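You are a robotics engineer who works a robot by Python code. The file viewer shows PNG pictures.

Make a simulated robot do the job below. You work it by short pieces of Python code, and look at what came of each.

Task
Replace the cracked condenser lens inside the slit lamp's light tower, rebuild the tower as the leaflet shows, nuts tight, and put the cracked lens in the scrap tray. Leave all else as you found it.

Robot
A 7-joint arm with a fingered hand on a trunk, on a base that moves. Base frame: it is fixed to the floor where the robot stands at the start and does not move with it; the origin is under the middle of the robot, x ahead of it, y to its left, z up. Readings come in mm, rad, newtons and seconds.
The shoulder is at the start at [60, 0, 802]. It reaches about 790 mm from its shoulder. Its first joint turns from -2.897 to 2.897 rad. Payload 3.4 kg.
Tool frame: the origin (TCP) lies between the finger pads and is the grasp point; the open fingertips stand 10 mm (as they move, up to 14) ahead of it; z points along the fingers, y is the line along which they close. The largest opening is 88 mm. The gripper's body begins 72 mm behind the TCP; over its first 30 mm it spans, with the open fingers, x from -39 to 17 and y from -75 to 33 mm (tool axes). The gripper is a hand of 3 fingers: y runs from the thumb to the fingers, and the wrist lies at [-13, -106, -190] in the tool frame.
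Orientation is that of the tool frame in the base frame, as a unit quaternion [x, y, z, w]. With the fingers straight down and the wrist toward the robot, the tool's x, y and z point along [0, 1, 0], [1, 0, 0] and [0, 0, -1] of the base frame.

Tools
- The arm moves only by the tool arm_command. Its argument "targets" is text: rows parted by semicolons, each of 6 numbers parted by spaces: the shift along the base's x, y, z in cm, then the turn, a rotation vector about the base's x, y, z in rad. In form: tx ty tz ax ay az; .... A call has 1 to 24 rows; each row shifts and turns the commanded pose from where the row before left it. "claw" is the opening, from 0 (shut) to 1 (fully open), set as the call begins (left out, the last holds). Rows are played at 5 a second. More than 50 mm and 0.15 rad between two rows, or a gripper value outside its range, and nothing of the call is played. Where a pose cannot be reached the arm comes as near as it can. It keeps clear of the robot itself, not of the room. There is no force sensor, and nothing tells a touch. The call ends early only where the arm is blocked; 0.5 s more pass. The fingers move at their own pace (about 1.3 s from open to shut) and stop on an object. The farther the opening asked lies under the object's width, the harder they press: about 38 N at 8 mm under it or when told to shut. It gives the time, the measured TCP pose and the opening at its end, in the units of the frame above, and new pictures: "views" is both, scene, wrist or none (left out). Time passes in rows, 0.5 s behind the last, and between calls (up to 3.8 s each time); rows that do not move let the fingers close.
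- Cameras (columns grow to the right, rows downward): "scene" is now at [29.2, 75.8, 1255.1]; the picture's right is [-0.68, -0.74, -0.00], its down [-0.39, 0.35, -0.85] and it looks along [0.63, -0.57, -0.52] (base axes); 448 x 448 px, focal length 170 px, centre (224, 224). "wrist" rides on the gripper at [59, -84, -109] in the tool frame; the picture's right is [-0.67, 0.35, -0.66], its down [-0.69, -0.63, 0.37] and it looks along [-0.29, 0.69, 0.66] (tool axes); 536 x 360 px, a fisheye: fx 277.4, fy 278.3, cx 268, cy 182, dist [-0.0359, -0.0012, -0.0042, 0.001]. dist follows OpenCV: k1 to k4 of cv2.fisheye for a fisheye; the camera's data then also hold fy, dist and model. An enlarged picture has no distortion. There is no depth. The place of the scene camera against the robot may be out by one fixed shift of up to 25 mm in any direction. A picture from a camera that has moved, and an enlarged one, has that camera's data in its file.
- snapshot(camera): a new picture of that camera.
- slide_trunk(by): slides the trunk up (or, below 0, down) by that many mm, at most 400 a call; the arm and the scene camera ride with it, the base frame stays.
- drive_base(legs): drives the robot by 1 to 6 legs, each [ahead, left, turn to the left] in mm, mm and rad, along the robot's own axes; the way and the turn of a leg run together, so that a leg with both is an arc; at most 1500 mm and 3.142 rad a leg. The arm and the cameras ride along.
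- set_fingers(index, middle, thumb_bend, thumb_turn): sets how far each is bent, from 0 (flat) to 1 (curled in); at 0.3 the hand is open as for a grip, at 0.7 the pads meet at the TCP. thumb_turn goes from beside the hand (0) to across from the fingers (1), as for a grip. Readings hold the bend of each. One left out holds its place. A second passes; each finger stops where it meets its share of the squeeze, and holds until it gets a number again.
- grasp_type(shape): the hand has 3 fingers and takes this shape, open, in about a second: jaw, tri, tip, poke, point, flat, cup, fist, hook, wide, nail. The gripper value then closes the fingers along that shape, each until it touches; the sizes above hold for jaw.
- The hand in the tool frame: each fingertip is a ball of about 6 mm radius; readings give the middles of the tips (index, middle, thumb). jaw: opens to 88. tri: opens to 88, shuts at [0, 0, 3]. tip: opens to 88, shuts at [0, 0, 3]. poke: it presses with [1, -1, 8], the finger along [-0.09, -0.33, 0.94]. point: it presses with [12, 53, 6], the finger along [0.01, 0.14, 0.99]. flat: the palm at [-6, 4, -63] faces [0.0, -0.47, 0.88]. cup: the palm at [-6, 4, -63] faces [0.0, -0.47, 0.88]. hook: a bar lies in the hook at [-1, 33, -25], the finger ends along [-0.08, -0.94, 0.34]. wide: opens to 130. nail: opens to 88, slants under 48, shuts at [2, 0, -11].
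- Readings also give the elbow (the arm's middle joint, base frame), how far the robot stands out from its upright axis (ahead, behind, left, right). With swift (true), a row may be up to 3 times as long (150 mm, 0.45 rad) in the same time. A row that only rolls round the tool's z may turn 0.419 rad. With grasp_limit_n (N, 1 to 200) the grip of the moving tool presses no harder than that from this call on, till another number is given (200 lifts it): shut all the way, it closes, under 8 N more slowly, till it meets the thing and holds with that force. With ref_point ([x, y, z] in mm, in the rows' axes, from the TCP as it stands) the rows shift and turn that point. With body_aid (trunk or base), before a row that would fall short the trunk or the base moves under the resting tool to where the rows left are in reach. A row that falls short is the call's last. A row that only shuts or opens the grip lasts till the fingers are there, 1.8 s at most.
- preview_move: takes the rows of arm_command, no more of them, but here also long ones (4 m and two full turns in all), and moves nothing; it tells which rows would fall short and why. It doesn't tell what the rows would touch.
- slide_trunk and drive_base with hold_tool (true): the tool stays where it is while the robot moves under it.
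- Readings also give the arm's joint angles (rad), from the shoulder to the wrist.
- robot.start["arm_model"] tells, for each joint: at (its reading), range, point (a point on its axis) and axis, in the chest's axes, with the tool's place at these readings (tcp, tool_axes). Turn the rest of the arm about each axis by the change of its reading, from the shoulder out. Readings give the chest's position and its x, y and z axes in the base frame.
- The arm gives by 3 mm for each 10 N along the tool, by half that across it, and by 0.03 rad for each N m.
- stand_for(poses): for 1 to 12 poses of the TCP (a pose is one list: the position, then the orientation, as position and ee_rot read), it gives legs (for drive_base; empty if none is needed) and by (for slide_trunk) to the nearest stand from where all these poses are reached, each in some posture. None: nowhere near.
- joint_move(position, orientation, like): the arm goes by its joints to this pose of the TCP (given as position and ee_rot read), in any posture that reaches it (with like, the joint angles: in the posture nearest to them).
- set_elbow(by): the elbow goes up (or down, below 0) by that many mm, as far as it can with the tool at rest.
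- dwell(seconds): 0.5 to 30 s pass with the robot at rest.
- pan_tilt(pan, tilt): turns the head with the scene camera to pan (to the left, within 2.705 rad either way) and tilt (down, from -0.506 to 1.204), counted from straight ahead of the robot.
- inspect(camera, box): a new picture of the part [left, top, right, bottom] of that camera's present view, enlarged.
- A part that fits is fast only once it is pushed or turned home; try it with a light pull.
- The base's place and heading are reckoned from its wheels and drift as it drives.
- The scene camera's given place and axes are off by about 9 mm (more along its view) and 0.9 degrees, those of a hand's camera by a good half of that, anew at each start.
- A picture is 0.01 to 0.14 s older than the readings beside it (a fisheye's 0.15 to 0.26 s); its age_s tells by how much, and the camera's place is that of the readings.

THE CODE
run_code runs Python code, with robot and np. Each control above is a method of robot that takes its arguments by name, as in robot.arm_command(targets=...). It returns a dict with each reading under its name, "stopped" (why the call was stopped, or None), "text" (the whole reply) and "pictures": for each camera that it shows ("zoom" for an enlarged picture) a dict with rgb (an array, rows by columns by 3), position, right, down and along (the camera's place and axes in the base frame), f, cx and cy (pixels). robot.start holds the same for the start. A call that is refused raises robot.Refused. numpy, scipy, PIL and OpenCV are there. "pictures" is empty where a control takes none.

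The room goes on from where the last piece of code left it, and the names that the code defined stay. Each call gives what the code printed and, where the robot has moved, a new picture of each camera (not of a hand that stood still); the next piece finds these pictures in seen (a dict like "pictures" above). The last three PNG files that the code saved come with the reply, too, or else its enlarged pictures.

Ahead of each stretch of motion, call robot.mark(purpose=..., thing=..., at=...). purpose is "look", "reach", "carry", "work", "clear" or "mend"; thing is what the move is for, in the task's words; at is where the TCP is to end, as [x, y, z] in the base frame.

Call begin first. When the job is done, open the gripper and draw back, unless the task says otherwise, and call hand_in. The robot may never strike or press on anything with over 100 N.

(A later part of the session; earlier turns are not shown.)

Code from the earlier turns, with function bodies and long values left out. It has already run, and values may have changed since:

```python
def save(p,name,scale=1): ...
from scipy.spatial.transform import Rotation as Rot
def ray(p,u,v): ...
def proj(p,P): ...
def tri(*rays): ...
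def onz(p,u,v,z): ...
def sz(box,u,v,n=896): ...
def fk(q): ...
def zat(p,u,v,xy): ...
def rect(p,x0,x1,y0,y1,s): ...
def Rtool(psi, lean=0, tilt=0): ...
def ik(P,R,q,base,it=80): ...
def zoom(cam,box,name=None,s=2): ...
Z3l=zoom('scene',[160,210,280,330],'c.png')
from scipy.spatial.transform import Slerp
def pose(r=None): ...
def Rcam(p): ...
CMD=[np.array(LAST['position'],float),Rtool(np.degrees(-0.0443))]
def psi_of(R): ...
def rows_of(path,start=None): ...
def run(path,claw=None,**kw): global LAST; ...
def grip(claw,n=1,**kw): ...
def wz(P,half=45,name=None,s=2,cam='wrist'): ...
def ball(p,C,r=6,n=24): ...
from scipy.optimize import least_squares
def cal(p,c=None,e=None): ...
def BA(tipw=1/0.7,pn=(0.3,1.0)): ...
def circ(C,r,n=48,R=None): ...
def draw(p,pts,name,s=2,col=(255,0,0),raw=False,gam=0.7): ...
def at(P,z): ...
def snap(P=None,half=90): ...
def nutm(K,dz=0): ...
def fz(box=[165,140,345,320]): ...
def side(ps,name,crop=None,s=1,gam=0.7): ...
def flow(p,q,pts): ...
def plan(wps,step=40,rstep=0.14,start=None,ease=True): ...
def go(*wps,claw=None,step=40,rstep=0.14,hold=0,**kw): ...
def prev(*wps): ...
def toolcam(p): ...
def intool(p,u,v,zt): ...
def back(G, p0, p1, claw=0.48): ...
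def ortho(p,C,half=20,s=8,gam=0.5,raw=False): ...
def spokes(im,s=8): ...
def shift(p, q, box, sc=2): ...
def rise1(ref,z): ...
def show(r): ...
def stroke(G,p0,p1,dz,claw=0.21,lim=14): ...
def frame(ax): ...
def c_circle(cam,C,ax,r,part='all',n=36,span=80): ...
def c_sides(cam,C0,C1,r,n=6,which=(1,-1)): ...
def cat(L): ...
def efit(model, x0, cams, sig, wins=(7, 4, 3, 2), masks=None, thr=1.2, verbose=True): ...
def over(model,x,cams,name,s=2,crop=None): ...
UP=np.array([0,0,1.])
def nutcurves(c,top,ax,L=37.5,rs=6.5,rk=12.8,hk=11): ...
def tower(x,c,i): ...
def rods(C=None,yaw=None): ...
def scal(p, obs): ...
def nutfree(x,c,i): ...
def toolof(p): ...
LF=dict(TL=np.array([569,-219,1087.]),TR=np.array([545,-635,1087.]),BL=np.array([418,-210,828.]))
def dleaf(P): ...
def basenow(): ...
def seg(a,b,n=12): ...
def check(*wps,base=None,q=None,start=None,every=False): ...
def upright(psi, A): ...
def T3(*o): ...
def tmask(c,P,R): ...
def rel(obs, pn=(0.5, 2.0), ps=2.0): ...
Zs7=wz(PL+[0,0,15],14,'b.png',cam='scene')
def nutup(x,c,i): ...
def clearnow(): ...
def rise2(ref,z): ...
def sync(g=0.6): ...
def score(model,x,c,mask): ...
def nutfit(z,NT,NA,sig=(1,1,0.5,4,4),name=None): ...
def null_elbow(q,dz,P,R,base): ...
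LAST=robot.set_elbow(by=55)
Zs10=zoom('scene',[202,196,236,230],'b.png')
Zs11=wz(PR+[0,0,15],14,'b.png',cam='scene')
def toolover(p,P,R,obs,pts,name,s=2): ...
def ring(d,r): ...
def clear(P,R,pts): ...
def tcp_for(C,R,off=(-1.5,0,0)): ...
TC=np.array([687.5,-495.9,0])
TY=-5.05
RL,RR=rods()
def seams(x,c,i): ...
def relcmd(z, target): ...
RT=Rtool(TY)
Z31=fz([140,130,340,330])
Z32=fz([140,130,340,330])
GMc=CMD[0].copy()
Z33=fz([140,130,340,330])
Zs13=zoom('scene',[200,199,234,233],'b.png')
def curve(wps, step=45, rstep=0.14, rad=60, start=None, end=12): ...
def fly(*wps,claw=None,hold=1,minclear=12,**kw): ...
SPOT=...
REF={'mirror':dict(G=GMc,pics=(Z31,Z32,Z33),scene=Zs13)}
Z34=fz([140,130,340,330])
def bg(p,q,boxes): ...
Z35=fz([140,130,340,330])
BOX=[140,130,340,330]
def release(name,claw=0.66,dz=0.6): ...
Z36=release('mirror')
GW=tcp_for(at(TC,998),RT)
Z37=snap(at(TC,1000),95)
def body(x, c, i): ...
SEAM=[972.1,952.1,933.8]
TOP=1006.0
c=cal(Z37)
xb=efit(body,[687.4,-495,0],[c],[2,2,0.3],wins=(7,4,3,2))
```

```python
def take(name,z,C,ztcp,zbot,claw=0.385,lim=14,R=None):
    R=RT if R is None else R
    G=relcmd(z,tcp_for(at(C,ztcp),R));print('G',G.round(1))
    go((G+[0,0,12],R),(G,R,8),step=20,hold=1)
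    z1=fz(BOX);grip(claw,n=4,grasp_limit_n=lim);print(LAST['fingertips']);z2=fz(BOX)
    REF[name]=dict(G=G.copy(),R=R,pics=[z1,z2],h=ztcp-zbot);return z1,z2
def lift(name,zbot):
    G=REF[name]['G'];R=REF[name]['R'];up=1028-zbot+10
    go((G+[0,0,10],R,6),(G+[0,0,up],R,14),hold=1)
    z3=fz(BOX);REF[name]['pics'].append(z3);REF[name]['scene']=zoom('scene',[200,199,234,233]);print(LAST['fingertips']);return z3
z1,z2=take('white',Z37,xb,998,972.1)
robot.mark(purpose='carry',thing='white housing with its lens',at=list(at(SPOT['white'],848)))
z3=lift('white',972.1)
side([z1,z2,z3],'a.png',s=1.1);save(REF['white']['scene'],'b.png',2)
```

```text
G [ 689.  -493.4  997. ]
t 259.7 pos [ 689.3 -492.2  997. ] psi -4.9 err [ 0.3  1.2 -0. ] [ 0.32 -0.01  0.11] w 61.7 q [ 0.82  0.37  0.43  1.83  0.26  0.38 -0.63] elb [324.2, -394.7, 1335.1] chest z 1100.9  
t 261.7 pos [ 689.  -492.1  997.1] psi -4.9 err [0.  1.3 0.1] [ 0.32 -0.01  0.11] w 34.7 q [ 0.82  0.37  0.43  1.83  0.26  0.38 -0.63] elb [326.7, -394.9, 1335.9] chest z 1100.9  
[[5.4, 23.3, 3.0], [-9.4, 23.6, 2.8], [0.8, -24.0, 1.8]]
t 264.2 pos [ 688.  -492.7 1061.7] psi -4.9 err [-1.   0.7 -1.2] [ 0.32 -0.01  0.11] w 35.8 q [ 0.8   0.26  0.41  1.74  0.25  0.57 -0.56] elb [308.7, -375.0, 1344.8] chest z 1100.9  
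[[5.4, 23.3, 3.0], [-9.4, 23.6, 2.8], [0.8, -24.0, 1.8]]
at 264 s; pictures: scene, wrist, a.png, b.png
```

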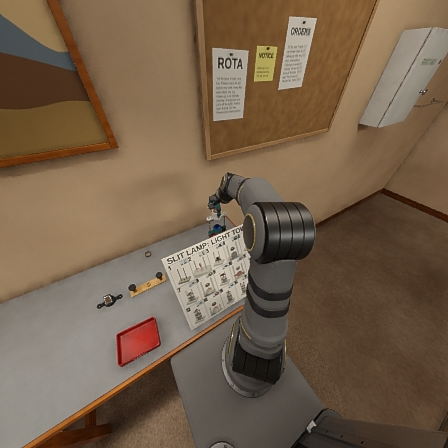

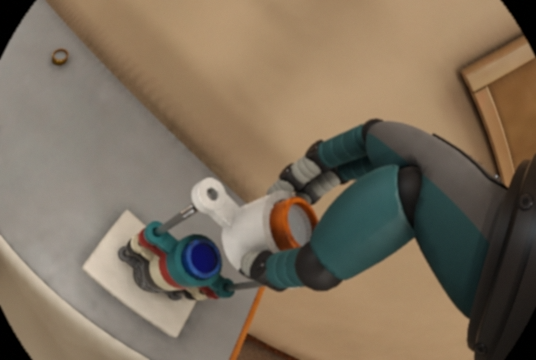

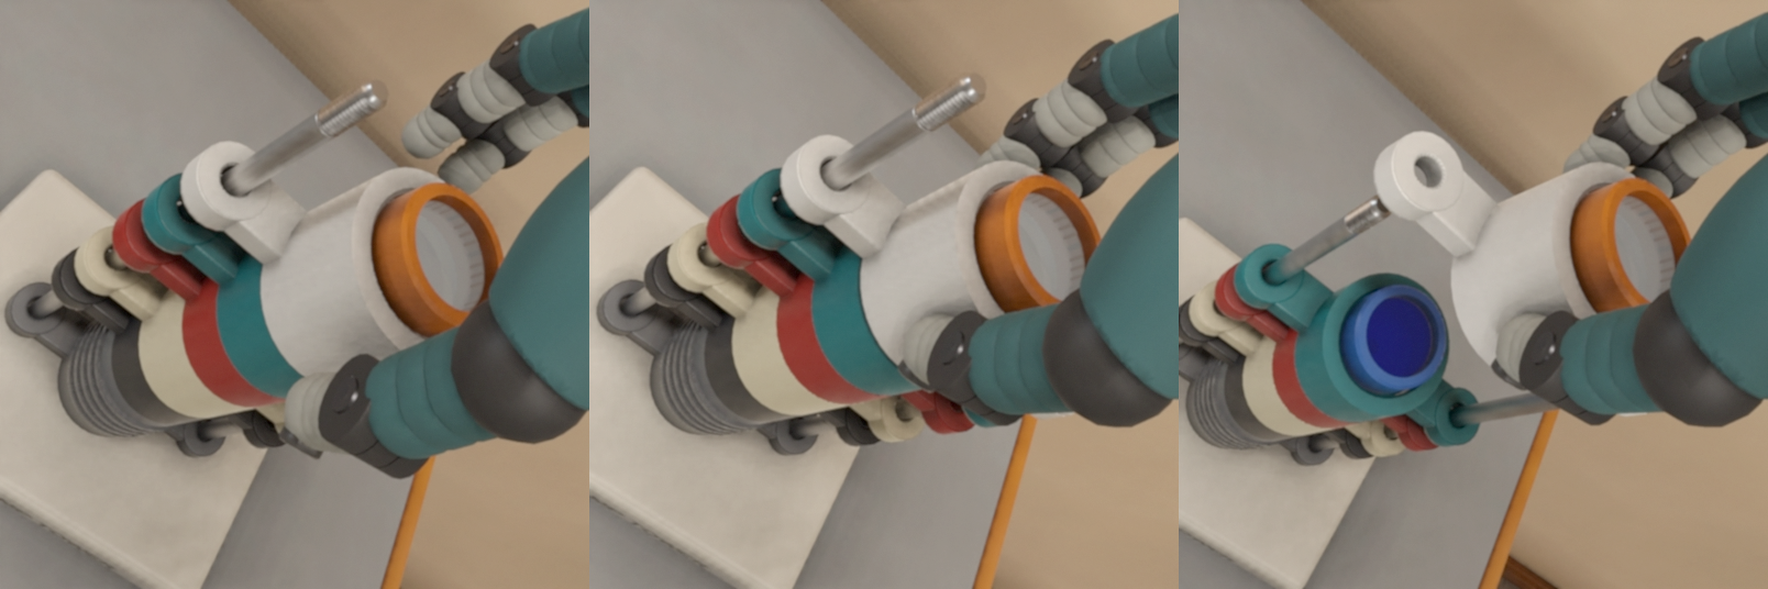

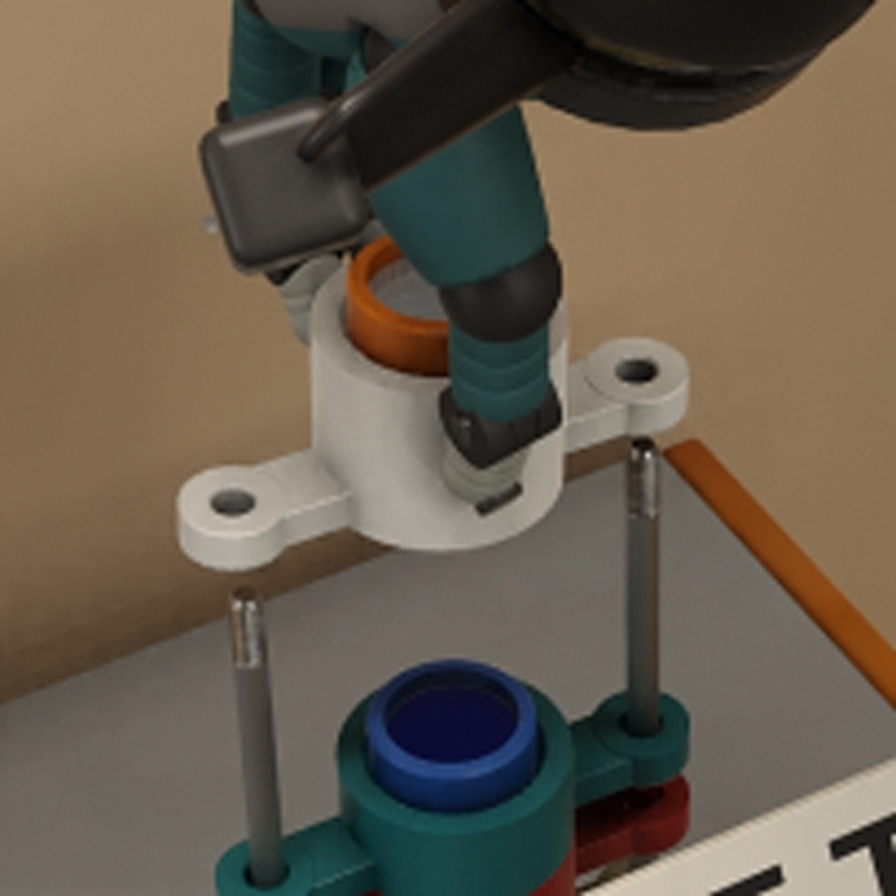

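```python
def hframe(x):
    return np.array(x[:3],float),Rot.from_rotvec([x[3]/100,x[4]/100,0]).as_matrix()@Rot.from_euler('z',x[5],degrees=True).as_matrix()
def arc(C,R,r,a0,a1,n):
    t=np.radians(np.linspace(a0,a1,n));return C+r*(np.outer(np.cos(t),R[:,0])+np.outer(np.sin(t),R[:,1])),-np.outer(np.sin(t),R[:,0])+np.outer(np.cos(t),R[:,1])
def hcurves(c,x,g,scene=False,rod=False):
    # x: bottom centre, tilts (1/100 rad), yaw (deg); the ears lie along the part's y
    O,R=hframe(x);z=R[:,2];L=[]
    for s in ((1,-1) if scene else (1,)):
        E=O+s*g['hs']*R[:,1]
        if s==1:
            L+=[arc(E+z*(g['he']-.3),R,g['re'],-35,65 if not scene else 45,12),arc(E+z*(g['he']-g['te']+.3),R,g['re'],85,215,14),c_sides(c,E+z*(g['he']-1),E+z*(g['he']-g['te']+1),g['re'],2,which=(-1,))]
        else: L+=[arc(E+z*(g['he']-.3),R,g['re'],-110,40,12),arc(E+z*(g['he']-g['te']+.3),R,g['re'],185,225,5)]
        if not rod: L+=[arc(E+z*g['he'],R,g['rh'],0,340,14)]
    if scene: L+=[arc(O+z*.3,R,g['rb'],120,165 if g['low'] else 215,10)]
    else:
        L+=[arc(O+z*.3,R,g['rb'],112,150,10),arc(O+z*(g['H']-.3),R,g['rb'],35,72,10)]
        if g['H']>15: L+=[c_sides(c,O+z*12,O+z*(g['H']-2),g['rb'],5,which=(-1,))]
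        if g.get('rl'): L+=[arc(O+z*(g['H']+g['hl']),R,g['rl']-2.7,10,170,18),arc(O+z*(g['H']+.0),R,g['rl'],75,160,12)]
    return cat(L)
GEO=dict(white=dict(hs=38.5,he=9.5,te=8,re=9.6,rh=4.0,rb=21.2,H=34,rl=15.5,hl=6.5,low=False),mirror=dict(hs=38.5,he=9.5,te=8,re=9.6,rh=4.0,rb=21.2,H=12,low=True))
z3=REF['white']['pics'][2];c=cal(z3);P,R=toolof(z3)
keys=['he','te','re','rh','rl','hl']
def mfree(x,c,i):
    g=dict(GEO['white']);g.update(zip(keys,x[6:]));return hcurves(c,x,g,scene=i==1)
rL=onz(c,0,0,0)
s=scal(REF['white']['scene'],[(at(RL,1028),(244,598)),(at(RR,1028),(642,446))])
x0=np.r_[P+R@[-1.5,0,24],0,0,TY,[GEO['white'][k] for k in keys]]
x=efit(mfree,x0,[c,s],[2,2,2,2,2,2]+[1.5]*6,wins=(10,6,4,3,2));over(mfree,x,[c,s],'a.png',1.7);print(R.T@(x[:3]-P))
```

```text
scene shift [[-16.2 -83.5]
 [-26.3 -86.1]]
fit [ 688.05 -494.12 1039.28    6.29    2.26   -3.66    7.81    6.66    9.36    3.48   17.96    5.97] sd [0.17 0.09 0.21 0.23 0.31 0.14 0.12 0.16 0.07 0.05 0.08 0.1 ] rms 0.76 n 171
[-2.69893183 -0.29836347 22.91859429]
at 264 s; pictures: a.png
```

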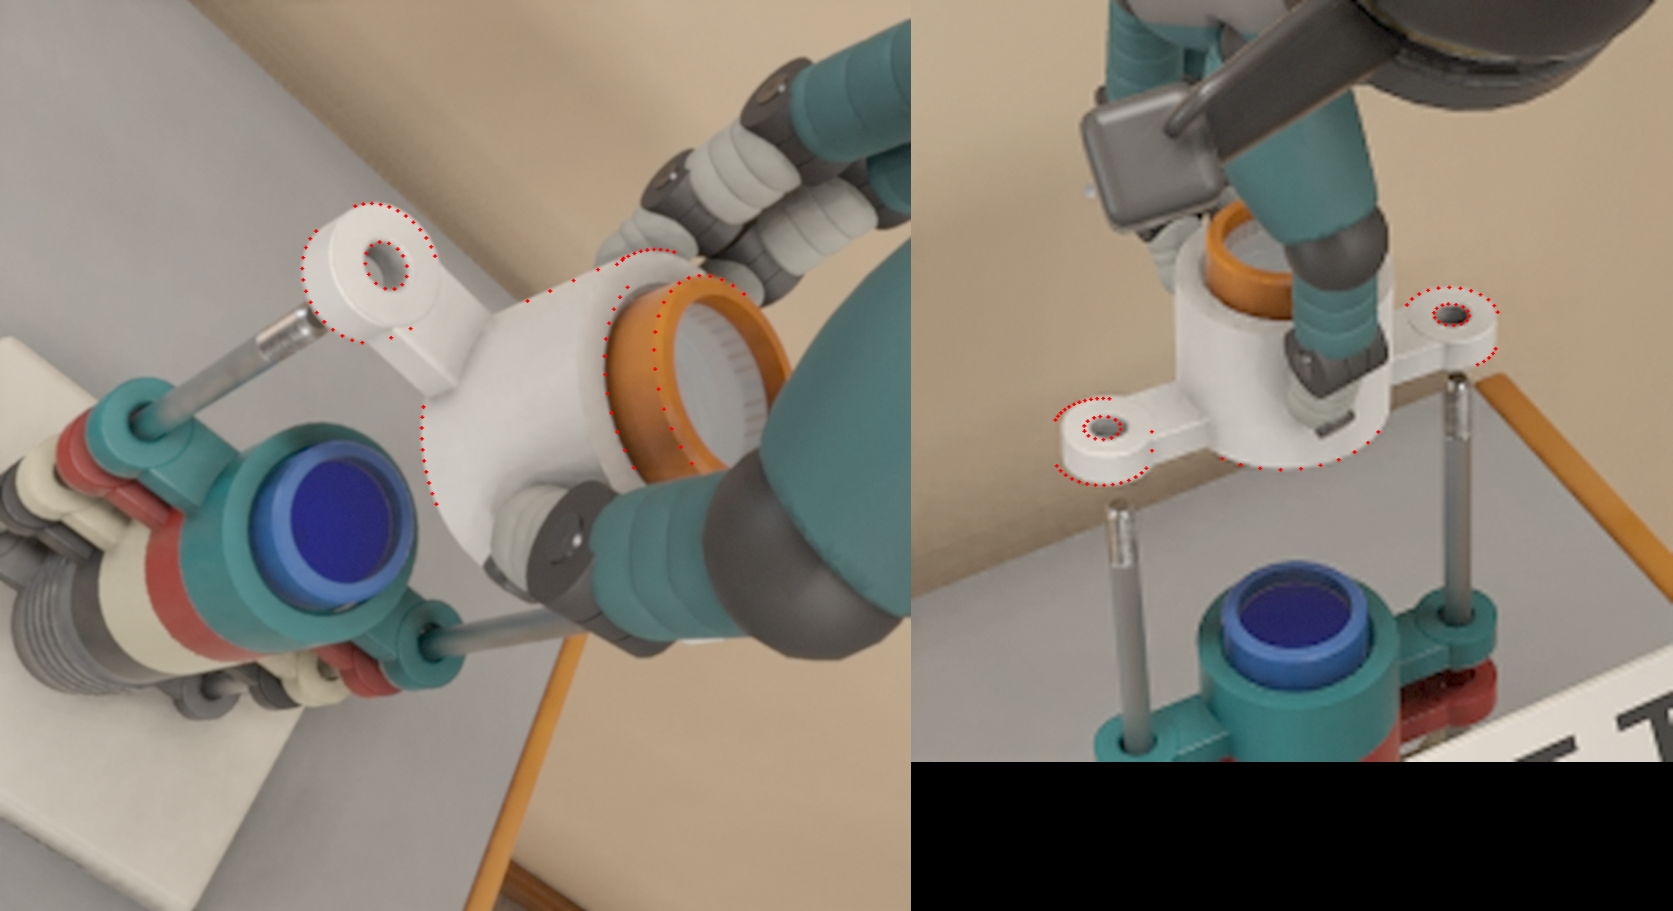

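```python
SOBS=[(REF['white']['scene'],at(RL,1028),(244,598)),(REF['white']['scene'],at(RR,1028),(642,446)),(Zs10,at(RL,1028),(190,675)),(Zs10,at(RR,1028),(589,526)),(Zs10,at(RL,981),(206,877)),(Zs10,at(RR,981),(590,724)),
      (Zs11,np.array([682.2,-130,833]),(101,580)),(Zs7,np.array([669.5,-54.7,825.5]),(440,608)),(Z3l,LF['TL'],(10,371)),(Z3l,LF['TR'],(780,37))]
def sres(x): return np.concatenate([x[:3]/15,x[3:]/15]+[(proj(cal(p,x),P)[0]-np.array(uv)/2)*np.linalg.norm(P-p['position'])/p['f']/(1 if p is not Z3l else 3) for p,P,uv in SOBS])
s_=least_squares(sres,np.zeros(6));SCAL=s_.x;print(SCAL.round(1),s_.fun[6:].round(1))
def scal2(p,obs): return scal(cal(p,SCAL),obs)
s=scal2(REF['white']['scene'],[(at(RL,1028),(244,598)),(at(RR,1028),(642,446))])
def seated(x,c,i):
    C=np.array([x[0]+x[9+2*i],x[1]+x[10+2*i],972.1]);R=Rot.from_euler('z',x[2],degrees=True).as_matrix();E=C+38.5*R[:,1];he,te,re,rh,rl,hl=x[3:9]
    L=[arc(E+UP*(he-.3),R,re,10,60,8),arc(E+UP*(he-te+.3),R,re,85,215,14),c_sides(c,E+UP*(he-1),E+UP*(he-te+1),re,2,which=(-1,)),arc(E+UP*he,R,rh,80,190,8),
       arc(C+UP*.0,R,21.2,112,160,10),arc(C+UP*33.7,R,21.2,35,72,10),c_sides(c,C+UP*12,C+UP*32,21.2,5,which=(-1,)),arc(C+UP*(34+hl),R,rl-3,10,170,18),arc(C+UP*(34+hl-.3),R,rl,-20,50,10),arc(C+UP*33,R,rl,90,160,10)]
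    return cat(L)
cams=[cal(Z37),cal(REF['white']['pics'][0])]
x=efit(seated,[687.8,-494.9,TY,9,7.5,9.5,3.9,16,6.5,0,0,0,0],cams,[1,1,1.5,1.5,1.5,1,.5,1,1.5]+[.7]*4,wins=(7,5,3,2));over(seated,x,cams,'a.png',1.7)
```

```text
[  4.2   1.7  -6.7 -16.7  -0.5   3.1] [-0.6 -0.1  0.6  0.4 -0.6  0.2  0.4  0.2 -0.4 -0.5  0.3  0.1  0.7  0.  -0.6  0.   0.6 -0.5 -0.2 -0.4]
scene shift [[ 3.6  0.5]
 [-3.3 -2.4]]
fit [ 687.58 -494.99   -4.09    8.84    8.05    9.24    3.88   15.01    7.06    0.38    0.06   -0.48   -0.1 ] sd [0.45 0.44 0.27 0.34 0.3  0.07 0.1  0.04 0.07 0.44 0.44 0.44 0.44] rms 0.52 n 188
at 264 s; pictures: a.png
```

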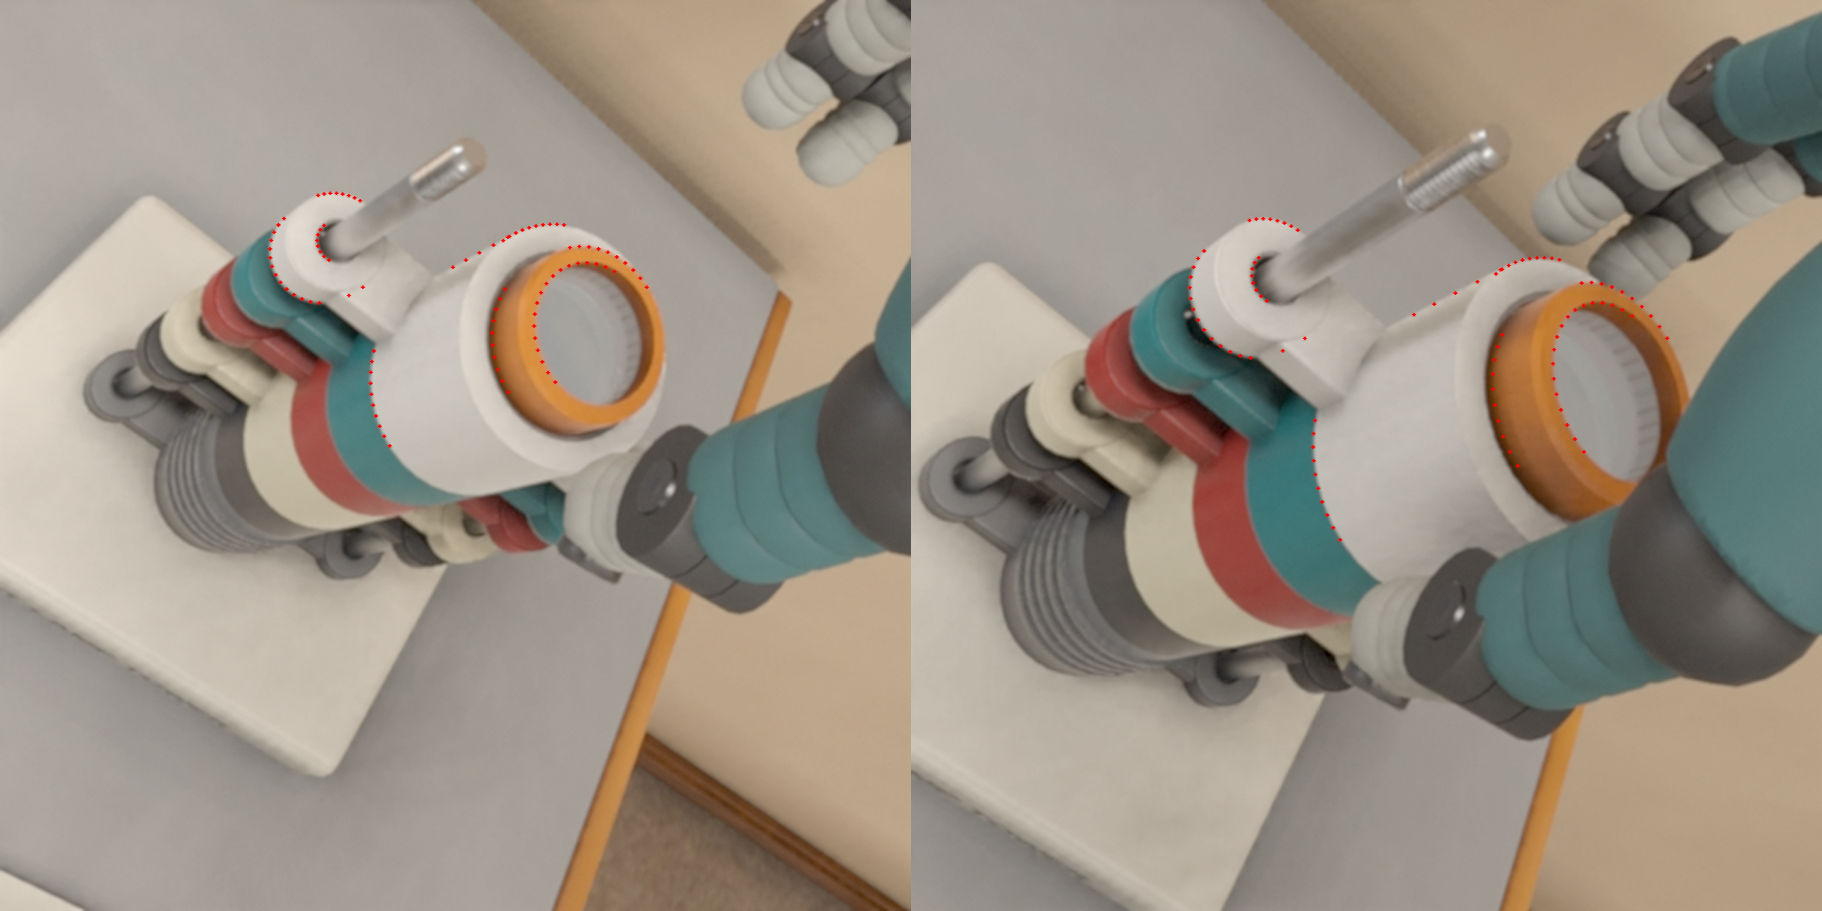

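```python
def hcurves(c,x,g,scene=False,rod=False):
    O,R=hframe(x);z=R[:,2];L=[]
    for s in ((1,-1) if scene else (1,)):
        E=O+s*g['hs']*R[:,1]
        if s==1:
            L+=[arc(E+z*(g['he']-.3),R,g['re'],-35 if not rod else 10,60 if not scene else 45,12),arc(E+z*(g['he']-g['te']+.3),R,g['re'],85,195,14),c_sides(c,E+z*(g['he']-1),E+z*(g['he']-g['te']+1),g['re'],2,which=(-1,))]
        else: L+=[arc(E+z*(g['he']-.3),R,g['re'],-110,40,12),arc(E+z*(g['he']-g['te']+.3),R,g['re'],185,225,5)]
        L+=[arc(E+z*g['he'],R,g['rh'],0,340,14) if not rod else arc(E+z*g['he'],R,g['rh'],80,190,8)]
    if scene: L+=[arc(O+z*.3,R,g['rb'],120,165 if g['low'] else 215,10)]
    else:
        L+=[arc(O+z*.3,R,g['rb'],112,150,10),arc(O+z*(g['H']-.3),R,g['rb'],35,72,10)]
        if g['H']>15: L+=[c_sides(c,O+z*12,O+z*(g['H']-2),g['rb'],5,which=(-1,))]
        if g.get('rl'): L+=[arc(O+z*(g['H']+g['hl']),R,g['rl']-3,10,170,18),arc(O+z*(g['H']+g['hl']-.3),R,g['rl'],-20,50,10)]
        if g.get('glass'):
            q=[O+R@np.array(v) for v in g['glass']]
            for a,b in ((q[0],q[1]),(q[0],q[1]+0.001),(q[0],q[3]*.5+q[0]*.5),(q[1],q[2]*.5+q[1]*.5))[1:]: L+=[(np.linspace(a,b,9)[1:-1],np.tile((b-a)/np.linalg.norm(b-a),(7,1)))]
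    return cat(L)
G0=dict(hs=38.3,he=8.7,te=8,re=9.2,rh=3.9,rb=21.1)
GEO=dict(white=dict(G0,H=34,rl=15,hl=7,low=False),mirror=dict(G0,H=12,low=True))
def hfit(name,pics,x0,sig=(2,2,2,2,2,2),rod=False,out=None,wins=(10,6,4,3,2),verbose=True):
    cams=[cal(pics[0])]+list(pics[1:]);m=lambda x,c,i:hcurves(c,x,GEO[name],scene=i==1,rod=rod)
    best=None
    for d in ([0,0,0],[0,0,2],[0,0,-2],[1.5,1,0],[-1.5,-1,0]):
        if sig[2]<.1 and d[2]: continue
        x=efit(m,np.array(x0,float)+np.r_[d,0,0,0],cams,sig,wins=wins,verbose=False);s=score(m,x,cams[0],None)
        if best is None or s>best[0]:best=(s,x)
    x=best[1]
    if out: over(m,x,cams,out,1.7 if len(cams)>1 else 2)
    P,R=toolof(pics[0])
    if verbose: print(name,'score %.1f'%best[0],x.round(2),'in tool',(R.T@(x[:3]-P)).round(2))
    return x
xm=hfit('mirror',[Z31],[687.5,-494.5,1006.4,0,0,TY],sig=(2,2,2,.01,.01,2),rod=True,out='a.png')
xm=hfit('mirror',[Z36],[700,23.5,823,0,0,TY],sig=(2,2,2,.01,.01,2),out='b.png')
P,R=toolof(z3);xw=hfit('white',[z3,s],np.r_[P+R@[-1.5,0,24],0,0,TY],out='c.png')
```

```text
mirror score 24.1 [ 688.55 -496.41 1003.34    0.      0.     -4.57] in tool [-2.83  0.92 12.2 ]
mirror score 22.9 [700.98  20.72 819.03  -0.    -0.    -2.91] in tool [-4.23  2.06 13.88]
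white score 23.9 [ 688.2  -494.33 1038.67    5.39    2.71   -4.26] in tool [-2.89 -0.13 23.54]
at 264 s; pictures: a.png, b.png, c.png
```

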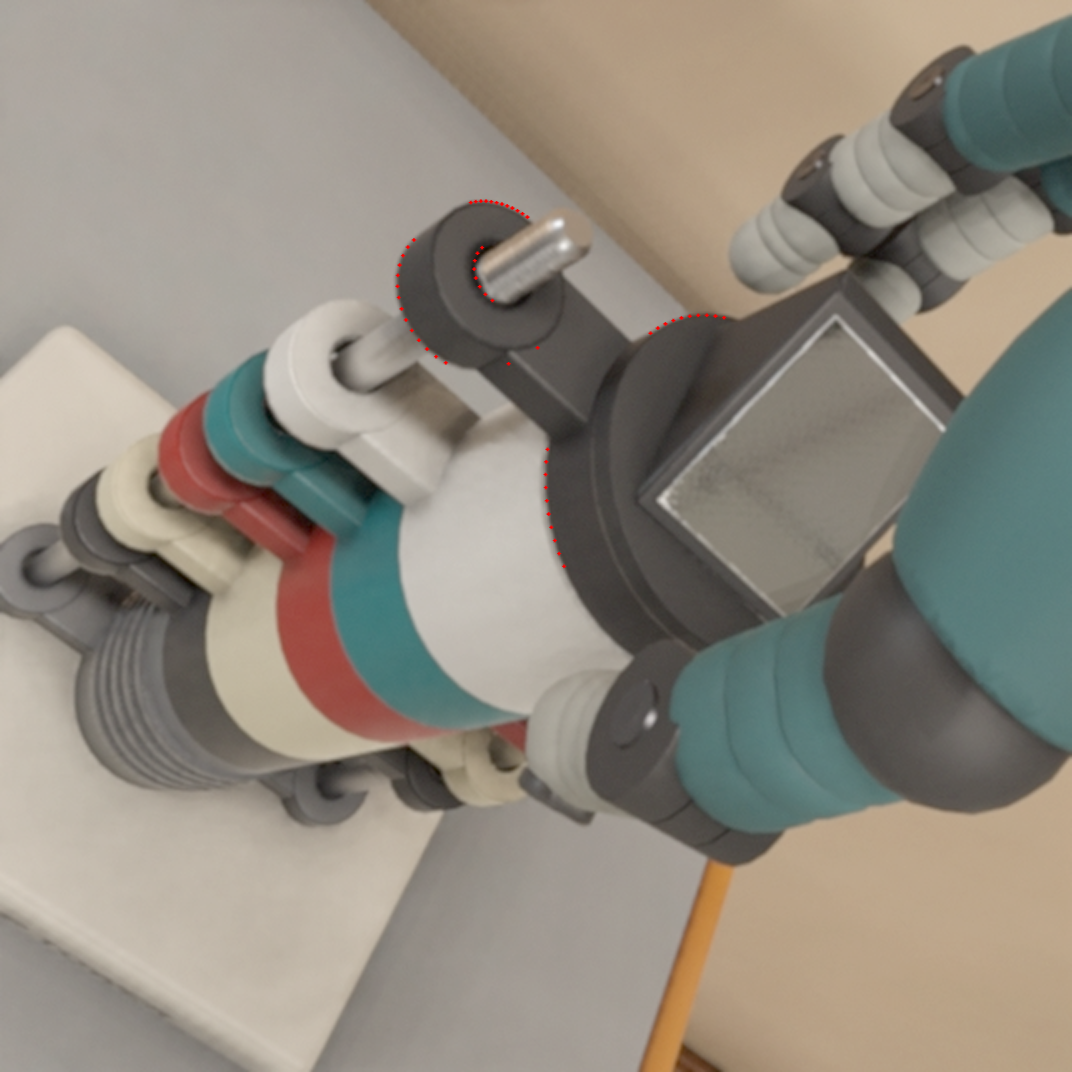

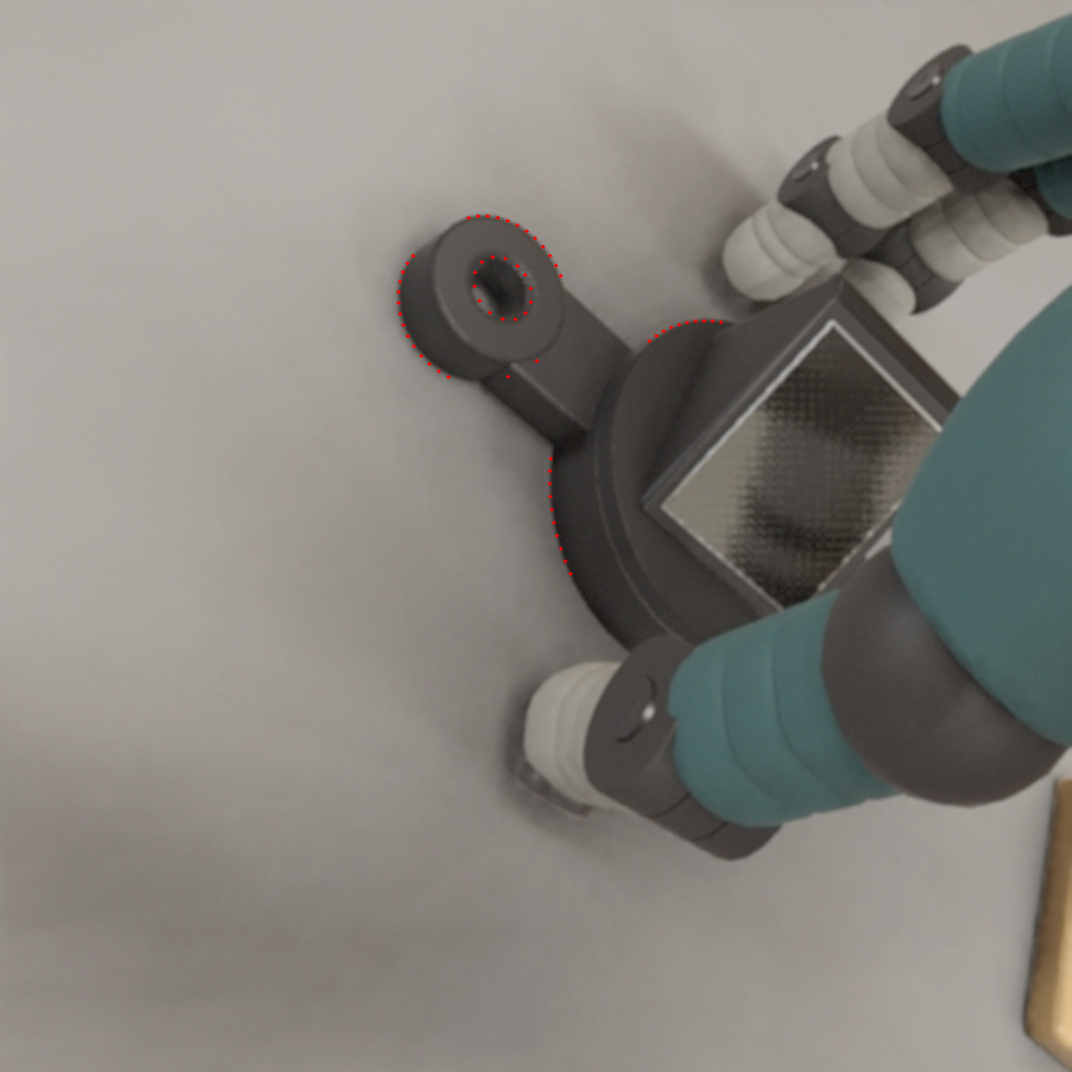

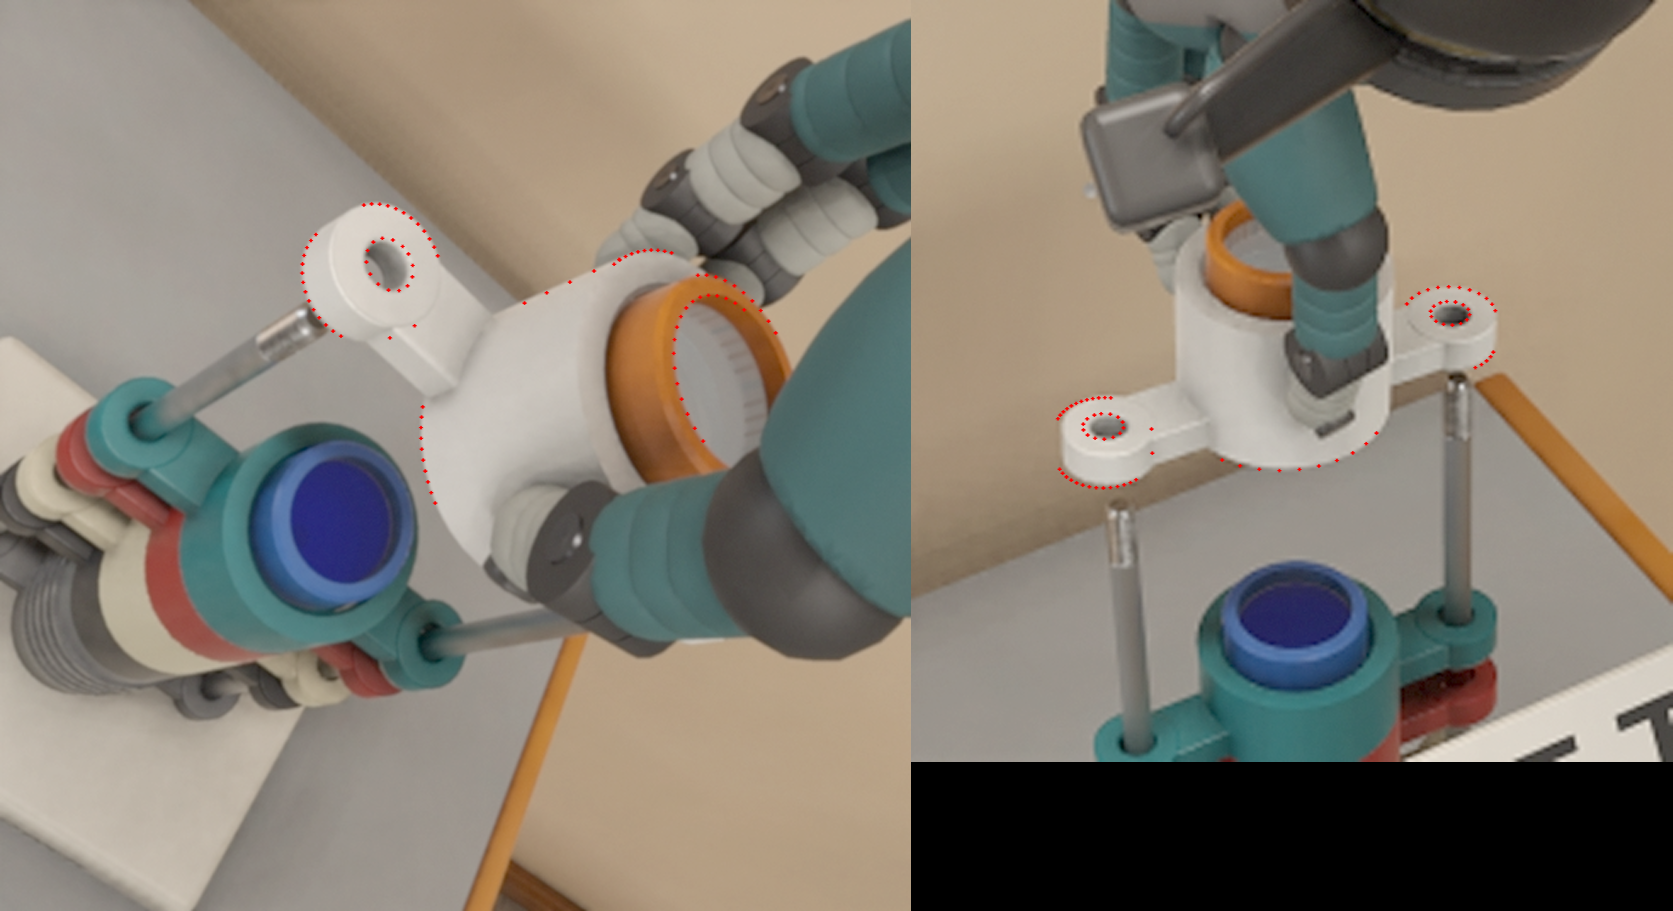

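```python
TZ=822.3
def inhand(z,x):
    P,R=toolof(z);O,Rp=hframe(x);return R.T@(O-P),R.T@Rp
def toolfor(ih,O,yaw):
    R=Rot.from_euler('z',yaw,degrees=True).as_matrix()@ih[1].T;return np.array(O,float)-R@ih[0],R
def xof(ih,z):
    P,R=toolof(z);O=P+R@ih[0];Rp=R@ih[1];yaw=np.degrees(np.arctan2(-Rp[0,1],Rp[1,1]));v=Rot.from_matrix(Rp@Rot.from_euler('z',-yaw,degrees=True).as_matrix()).as_rotvec()
    return np.r_[O,100*v[:2],yaw]
def setdown(name,ih):
    S=SPOT[name];P,R=toolfor(ih,at(S,TZ),TY)
    fly((at(CMD[0]+[2,15,0],max(CMD[0][2]+12,1080)),CMD[1]),([690,-130,1080],R),([(690+2*P[0])/3,max(P[1]-25,-70),1040],R),(P+[0,0,90],R),(P+[0,0,6],R))
    z=fz(BOX);x=hfit(name,[z],xof(ih,z),sig=(1,1,.3,2,2,2),out='a.png');ih=inhand(z,x)
    return z,x,ih
ihw=inhand(z3,xw)
z4,x4,ihw=setdown('white',ihw)
```

```text
path 20 {'upper': 199, 'fore': 139, 'wrist': 88, 'cam': 92, 'palm': 100, 'fing': 62, 'reach': 99}
t 269.9 pos [524.3  96.4 850.3] psi -5.6 err [-0.5  0.3 -1.4] [-0.   -0.1   0.08] w 35.0 q [-0.83  0.92  0.5   1.56 -1.37  1.06  2.1 ] elb [378.7, -142.3, 1231.6] chest z 1101.7  
white score 24.6 [525.45  92.08 827.28   1.3   -0.32  -4.26] in tool [-2.59  0.32 25.16]
at 270 s; pictures: scene, wrist, a.png
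```

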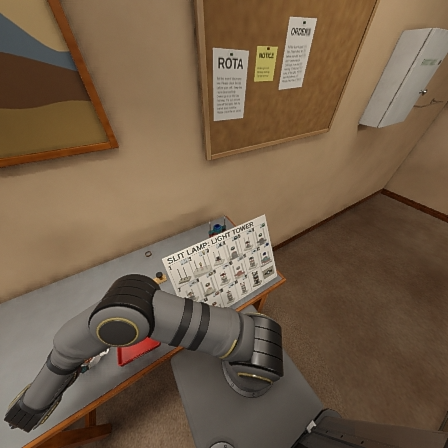

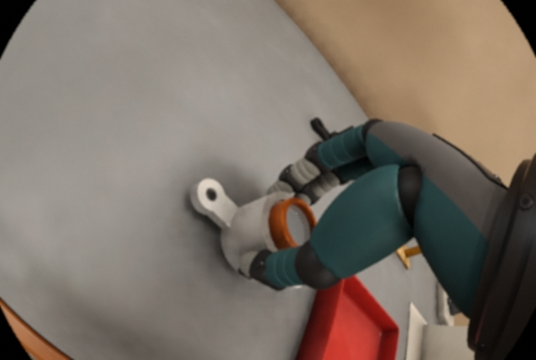

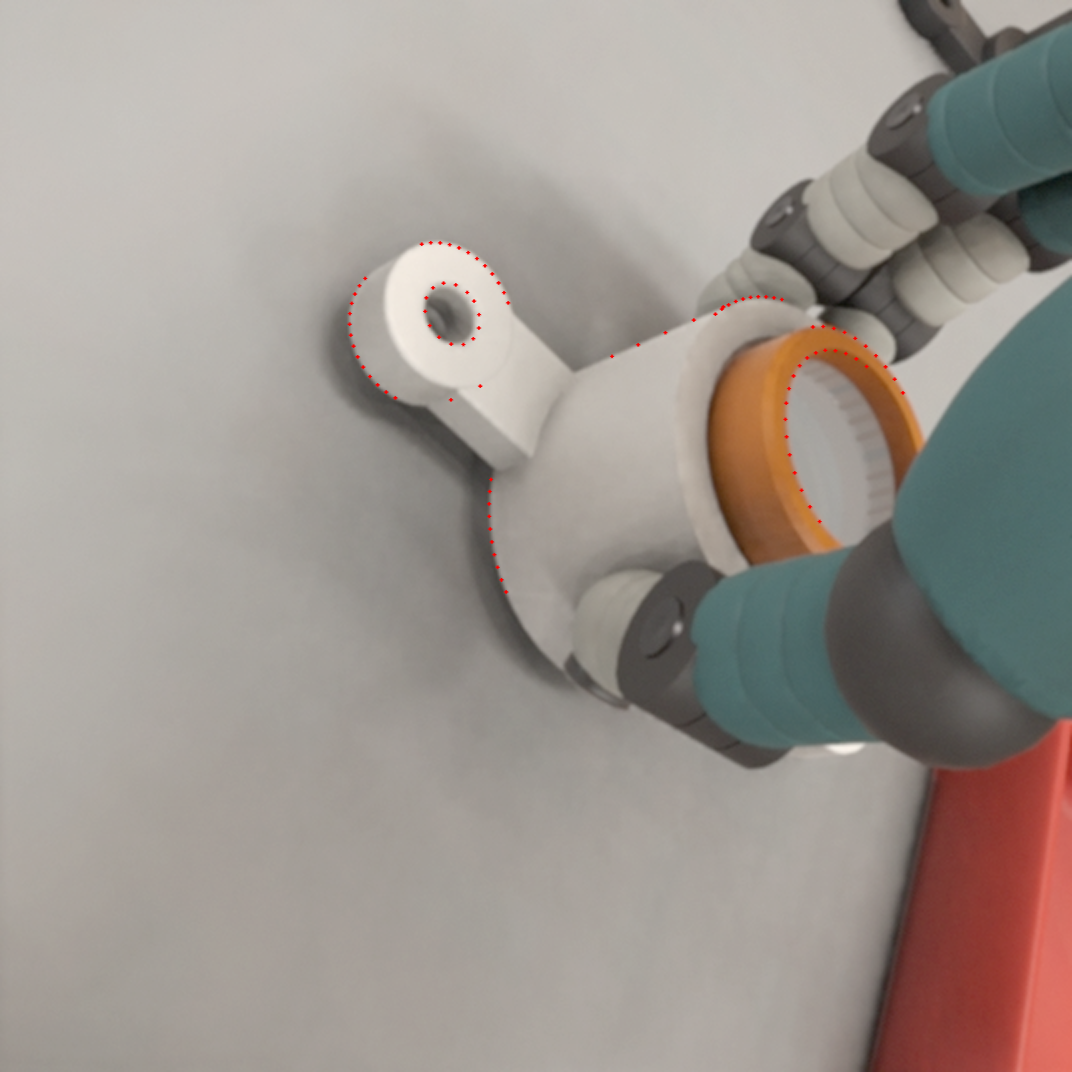

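```python
def backto(name_next,ztcp):
    G=tcp_for(at(TC,ztcp),RT);robot.mark(purpose='reach',thing=name_next,at=list(G));P=CMD[0]
    fly((P+[0,0,90],RT),([(690+2*P[0])/3,max(P[1]-25,-70),1030],RT),([690,-130,1070],RT),([688,-460,1065],RT),(at(G,1045),RT),claw=0.7)
go((CMD[0]-[0,0,5.6],CMD[1]),step=3)
z5=release('white',dz=0)
x5=hfit('white',[z5],np.r_[x4[:2],TZ,0,0,x4[5]],sig=(2,2,2,.01,.01,2),out='b.png');REF['white']['x']=x5
backto('teal housing',966)
Z38=snap(at(TC,975),90);SEAM=[952.1,933.8];TOP=971.8
c=cal(Z38);xb=efit(body,[687.4,-495,0],[c],[2,2,0.3],wins=(7,4,3,2));over(body,xb,[c],'a.png')
```

```text
t 271.2 pos [523.9  96.6 846.4] psi -5.6 err [-0.9  0.5  0.3] [-0.   -0.1   0.08] w 33.9 q [-0.84  0.94  0.49  1.56 -1.37  1.05  2.11] elb [384.8, -138.8, 1229.3] chest z 1101.7  
t 272.7 pos [523.8  96.6 846.7] psi -5.6 err [-1.   0.5  0.6] [-0.   -0.1   0.08] w 61.5 q [-0.84  0.94  0.49  1.56 -1.37  1.05  2.11] elb [384.8, -138.8, 1229.3] chest z 1101.7  
white score 20.3 [524.87  92.36 819.81   0.     0.    -2.69] in tool [-3.17 -0.4  27.32]
path 20 {'upper': 208, 'fore': 108, 'wrist': 74, 'cam': 66, 'palm': 84, 'fing': 63, 'reach': 99}
t 277.9 pos [ 686.3 -493.2 1044.1] psi -5.1 err [-1.3  1.2 -0.9] [ 0.15 -0.17 -0.06] w 64.8 q [ 0.92  0.3   0.54  1.78  0.19  0.5  -0.54] elb [306.4, -387.4, 1342.6] chest z 1102.2  
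fit [ 688.85 -494.22    0.91] sd [0.1  0.08 0.24] rms 0.6 n 69
at 278 s; pictures: scene, wrist, b.png, a.png
```

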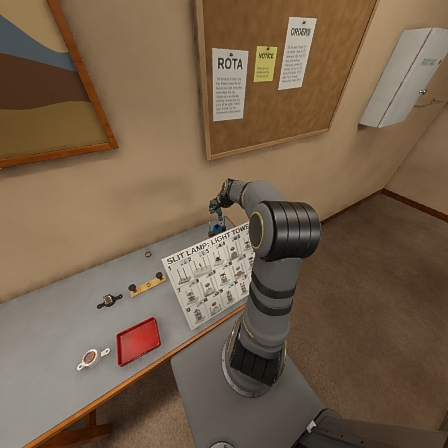

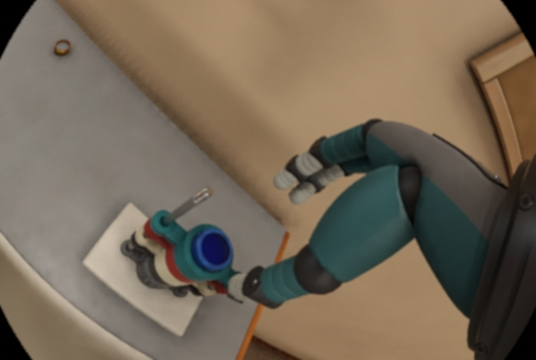

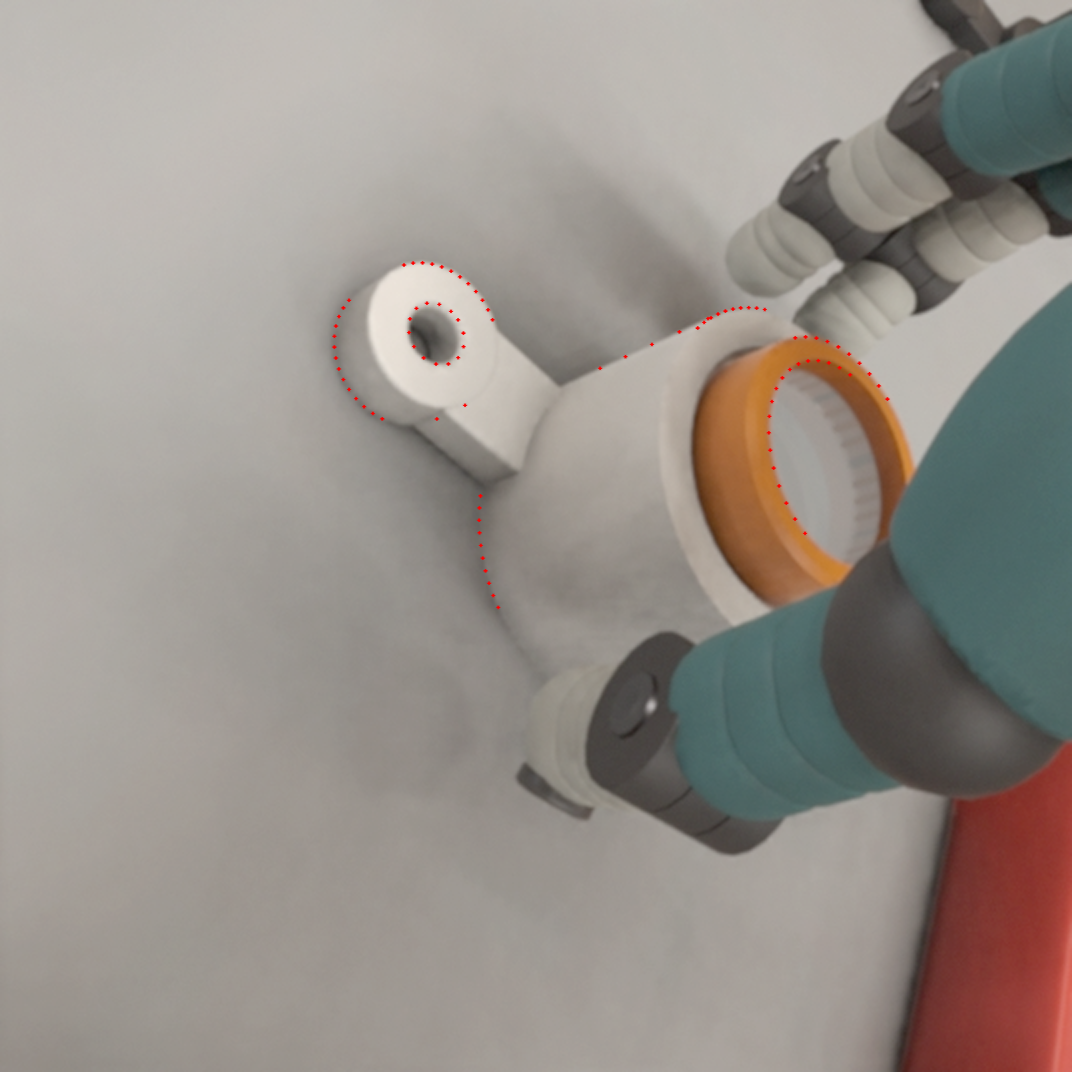

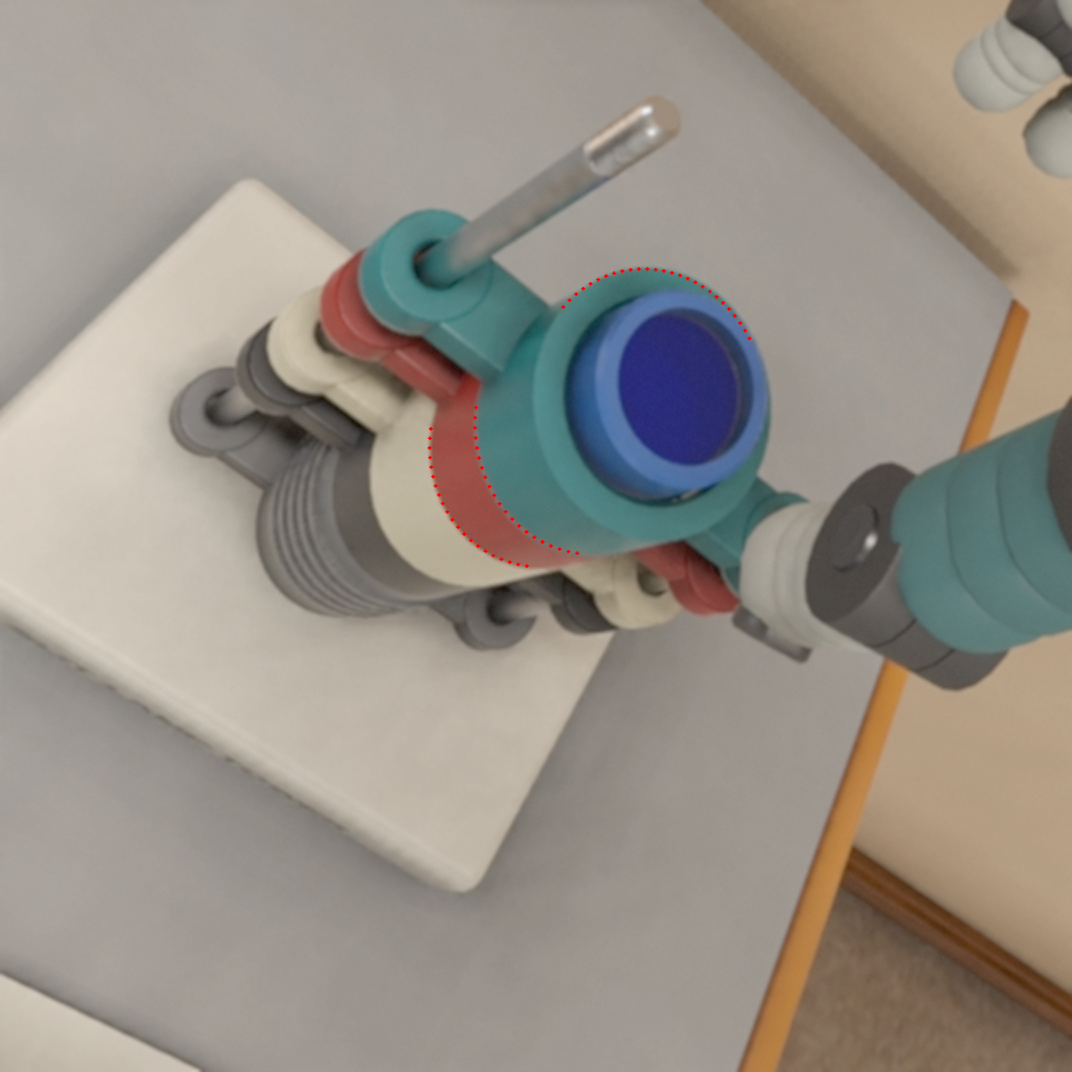

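```python
check((tcp_for(at(TC,966),RT),RT))
z1,z2=take('teal',Z38,[688.3,-494.6],966.5,952.1,claw=0.375)
print({k:round(v) for k,v in clearnow().items()})
side([z1,z2],'a.png',s=1.5)
Zs15=zoom('scene',[195,185,255,245],'b.png')
```

```text
{'upper': 243, 'fore': 32, 'wrist': 27, 'cam': 21, 'palm': 55, 'fing': 75, '-err': 0, 'q6': 29, 'q4': 181} end q [ 0.9   0.45  0.52  1.87  0.15  0.29 -0.58] elbow [ 331. -414. 1324.]
G [ 689.7 -494.3  966.3]
t 279.6 pos [ 689.5 -494.2  966.8] psi -5.1 err [-0.2  0.1  0.5] [ 0.15 -0.17 -0.06] w 64.8 q [ 0.89  0.46  0.52  1.86  0.16  0.29 -0.58] elb [332.4, -415.1, 1319.3] chest z 1102.2  
t 281.8 pos [ 689.5 -494.1  966.8] psi -5.1 err [-0.2  0.2  0.5] [ 0.15 -0.17 -0.06] w 33.4 q [ 0.89  0.46  0.52  1.86  0.16  0.29 -0.58] elb [332.4, -415.1, 1319.3] chest z 1102.3  
[[5.3, 21.6, 3.3], [-8.5, 21.9, 2.9], [-0.7, -26.2, 2.9]]
{'upper': 243, 'fore': 33, 'wrist': 28, 'cam': 23, 'palm': 57, 'fing': 90}
at 282 s; pictures: scene, wrist, a.png, b.png
```

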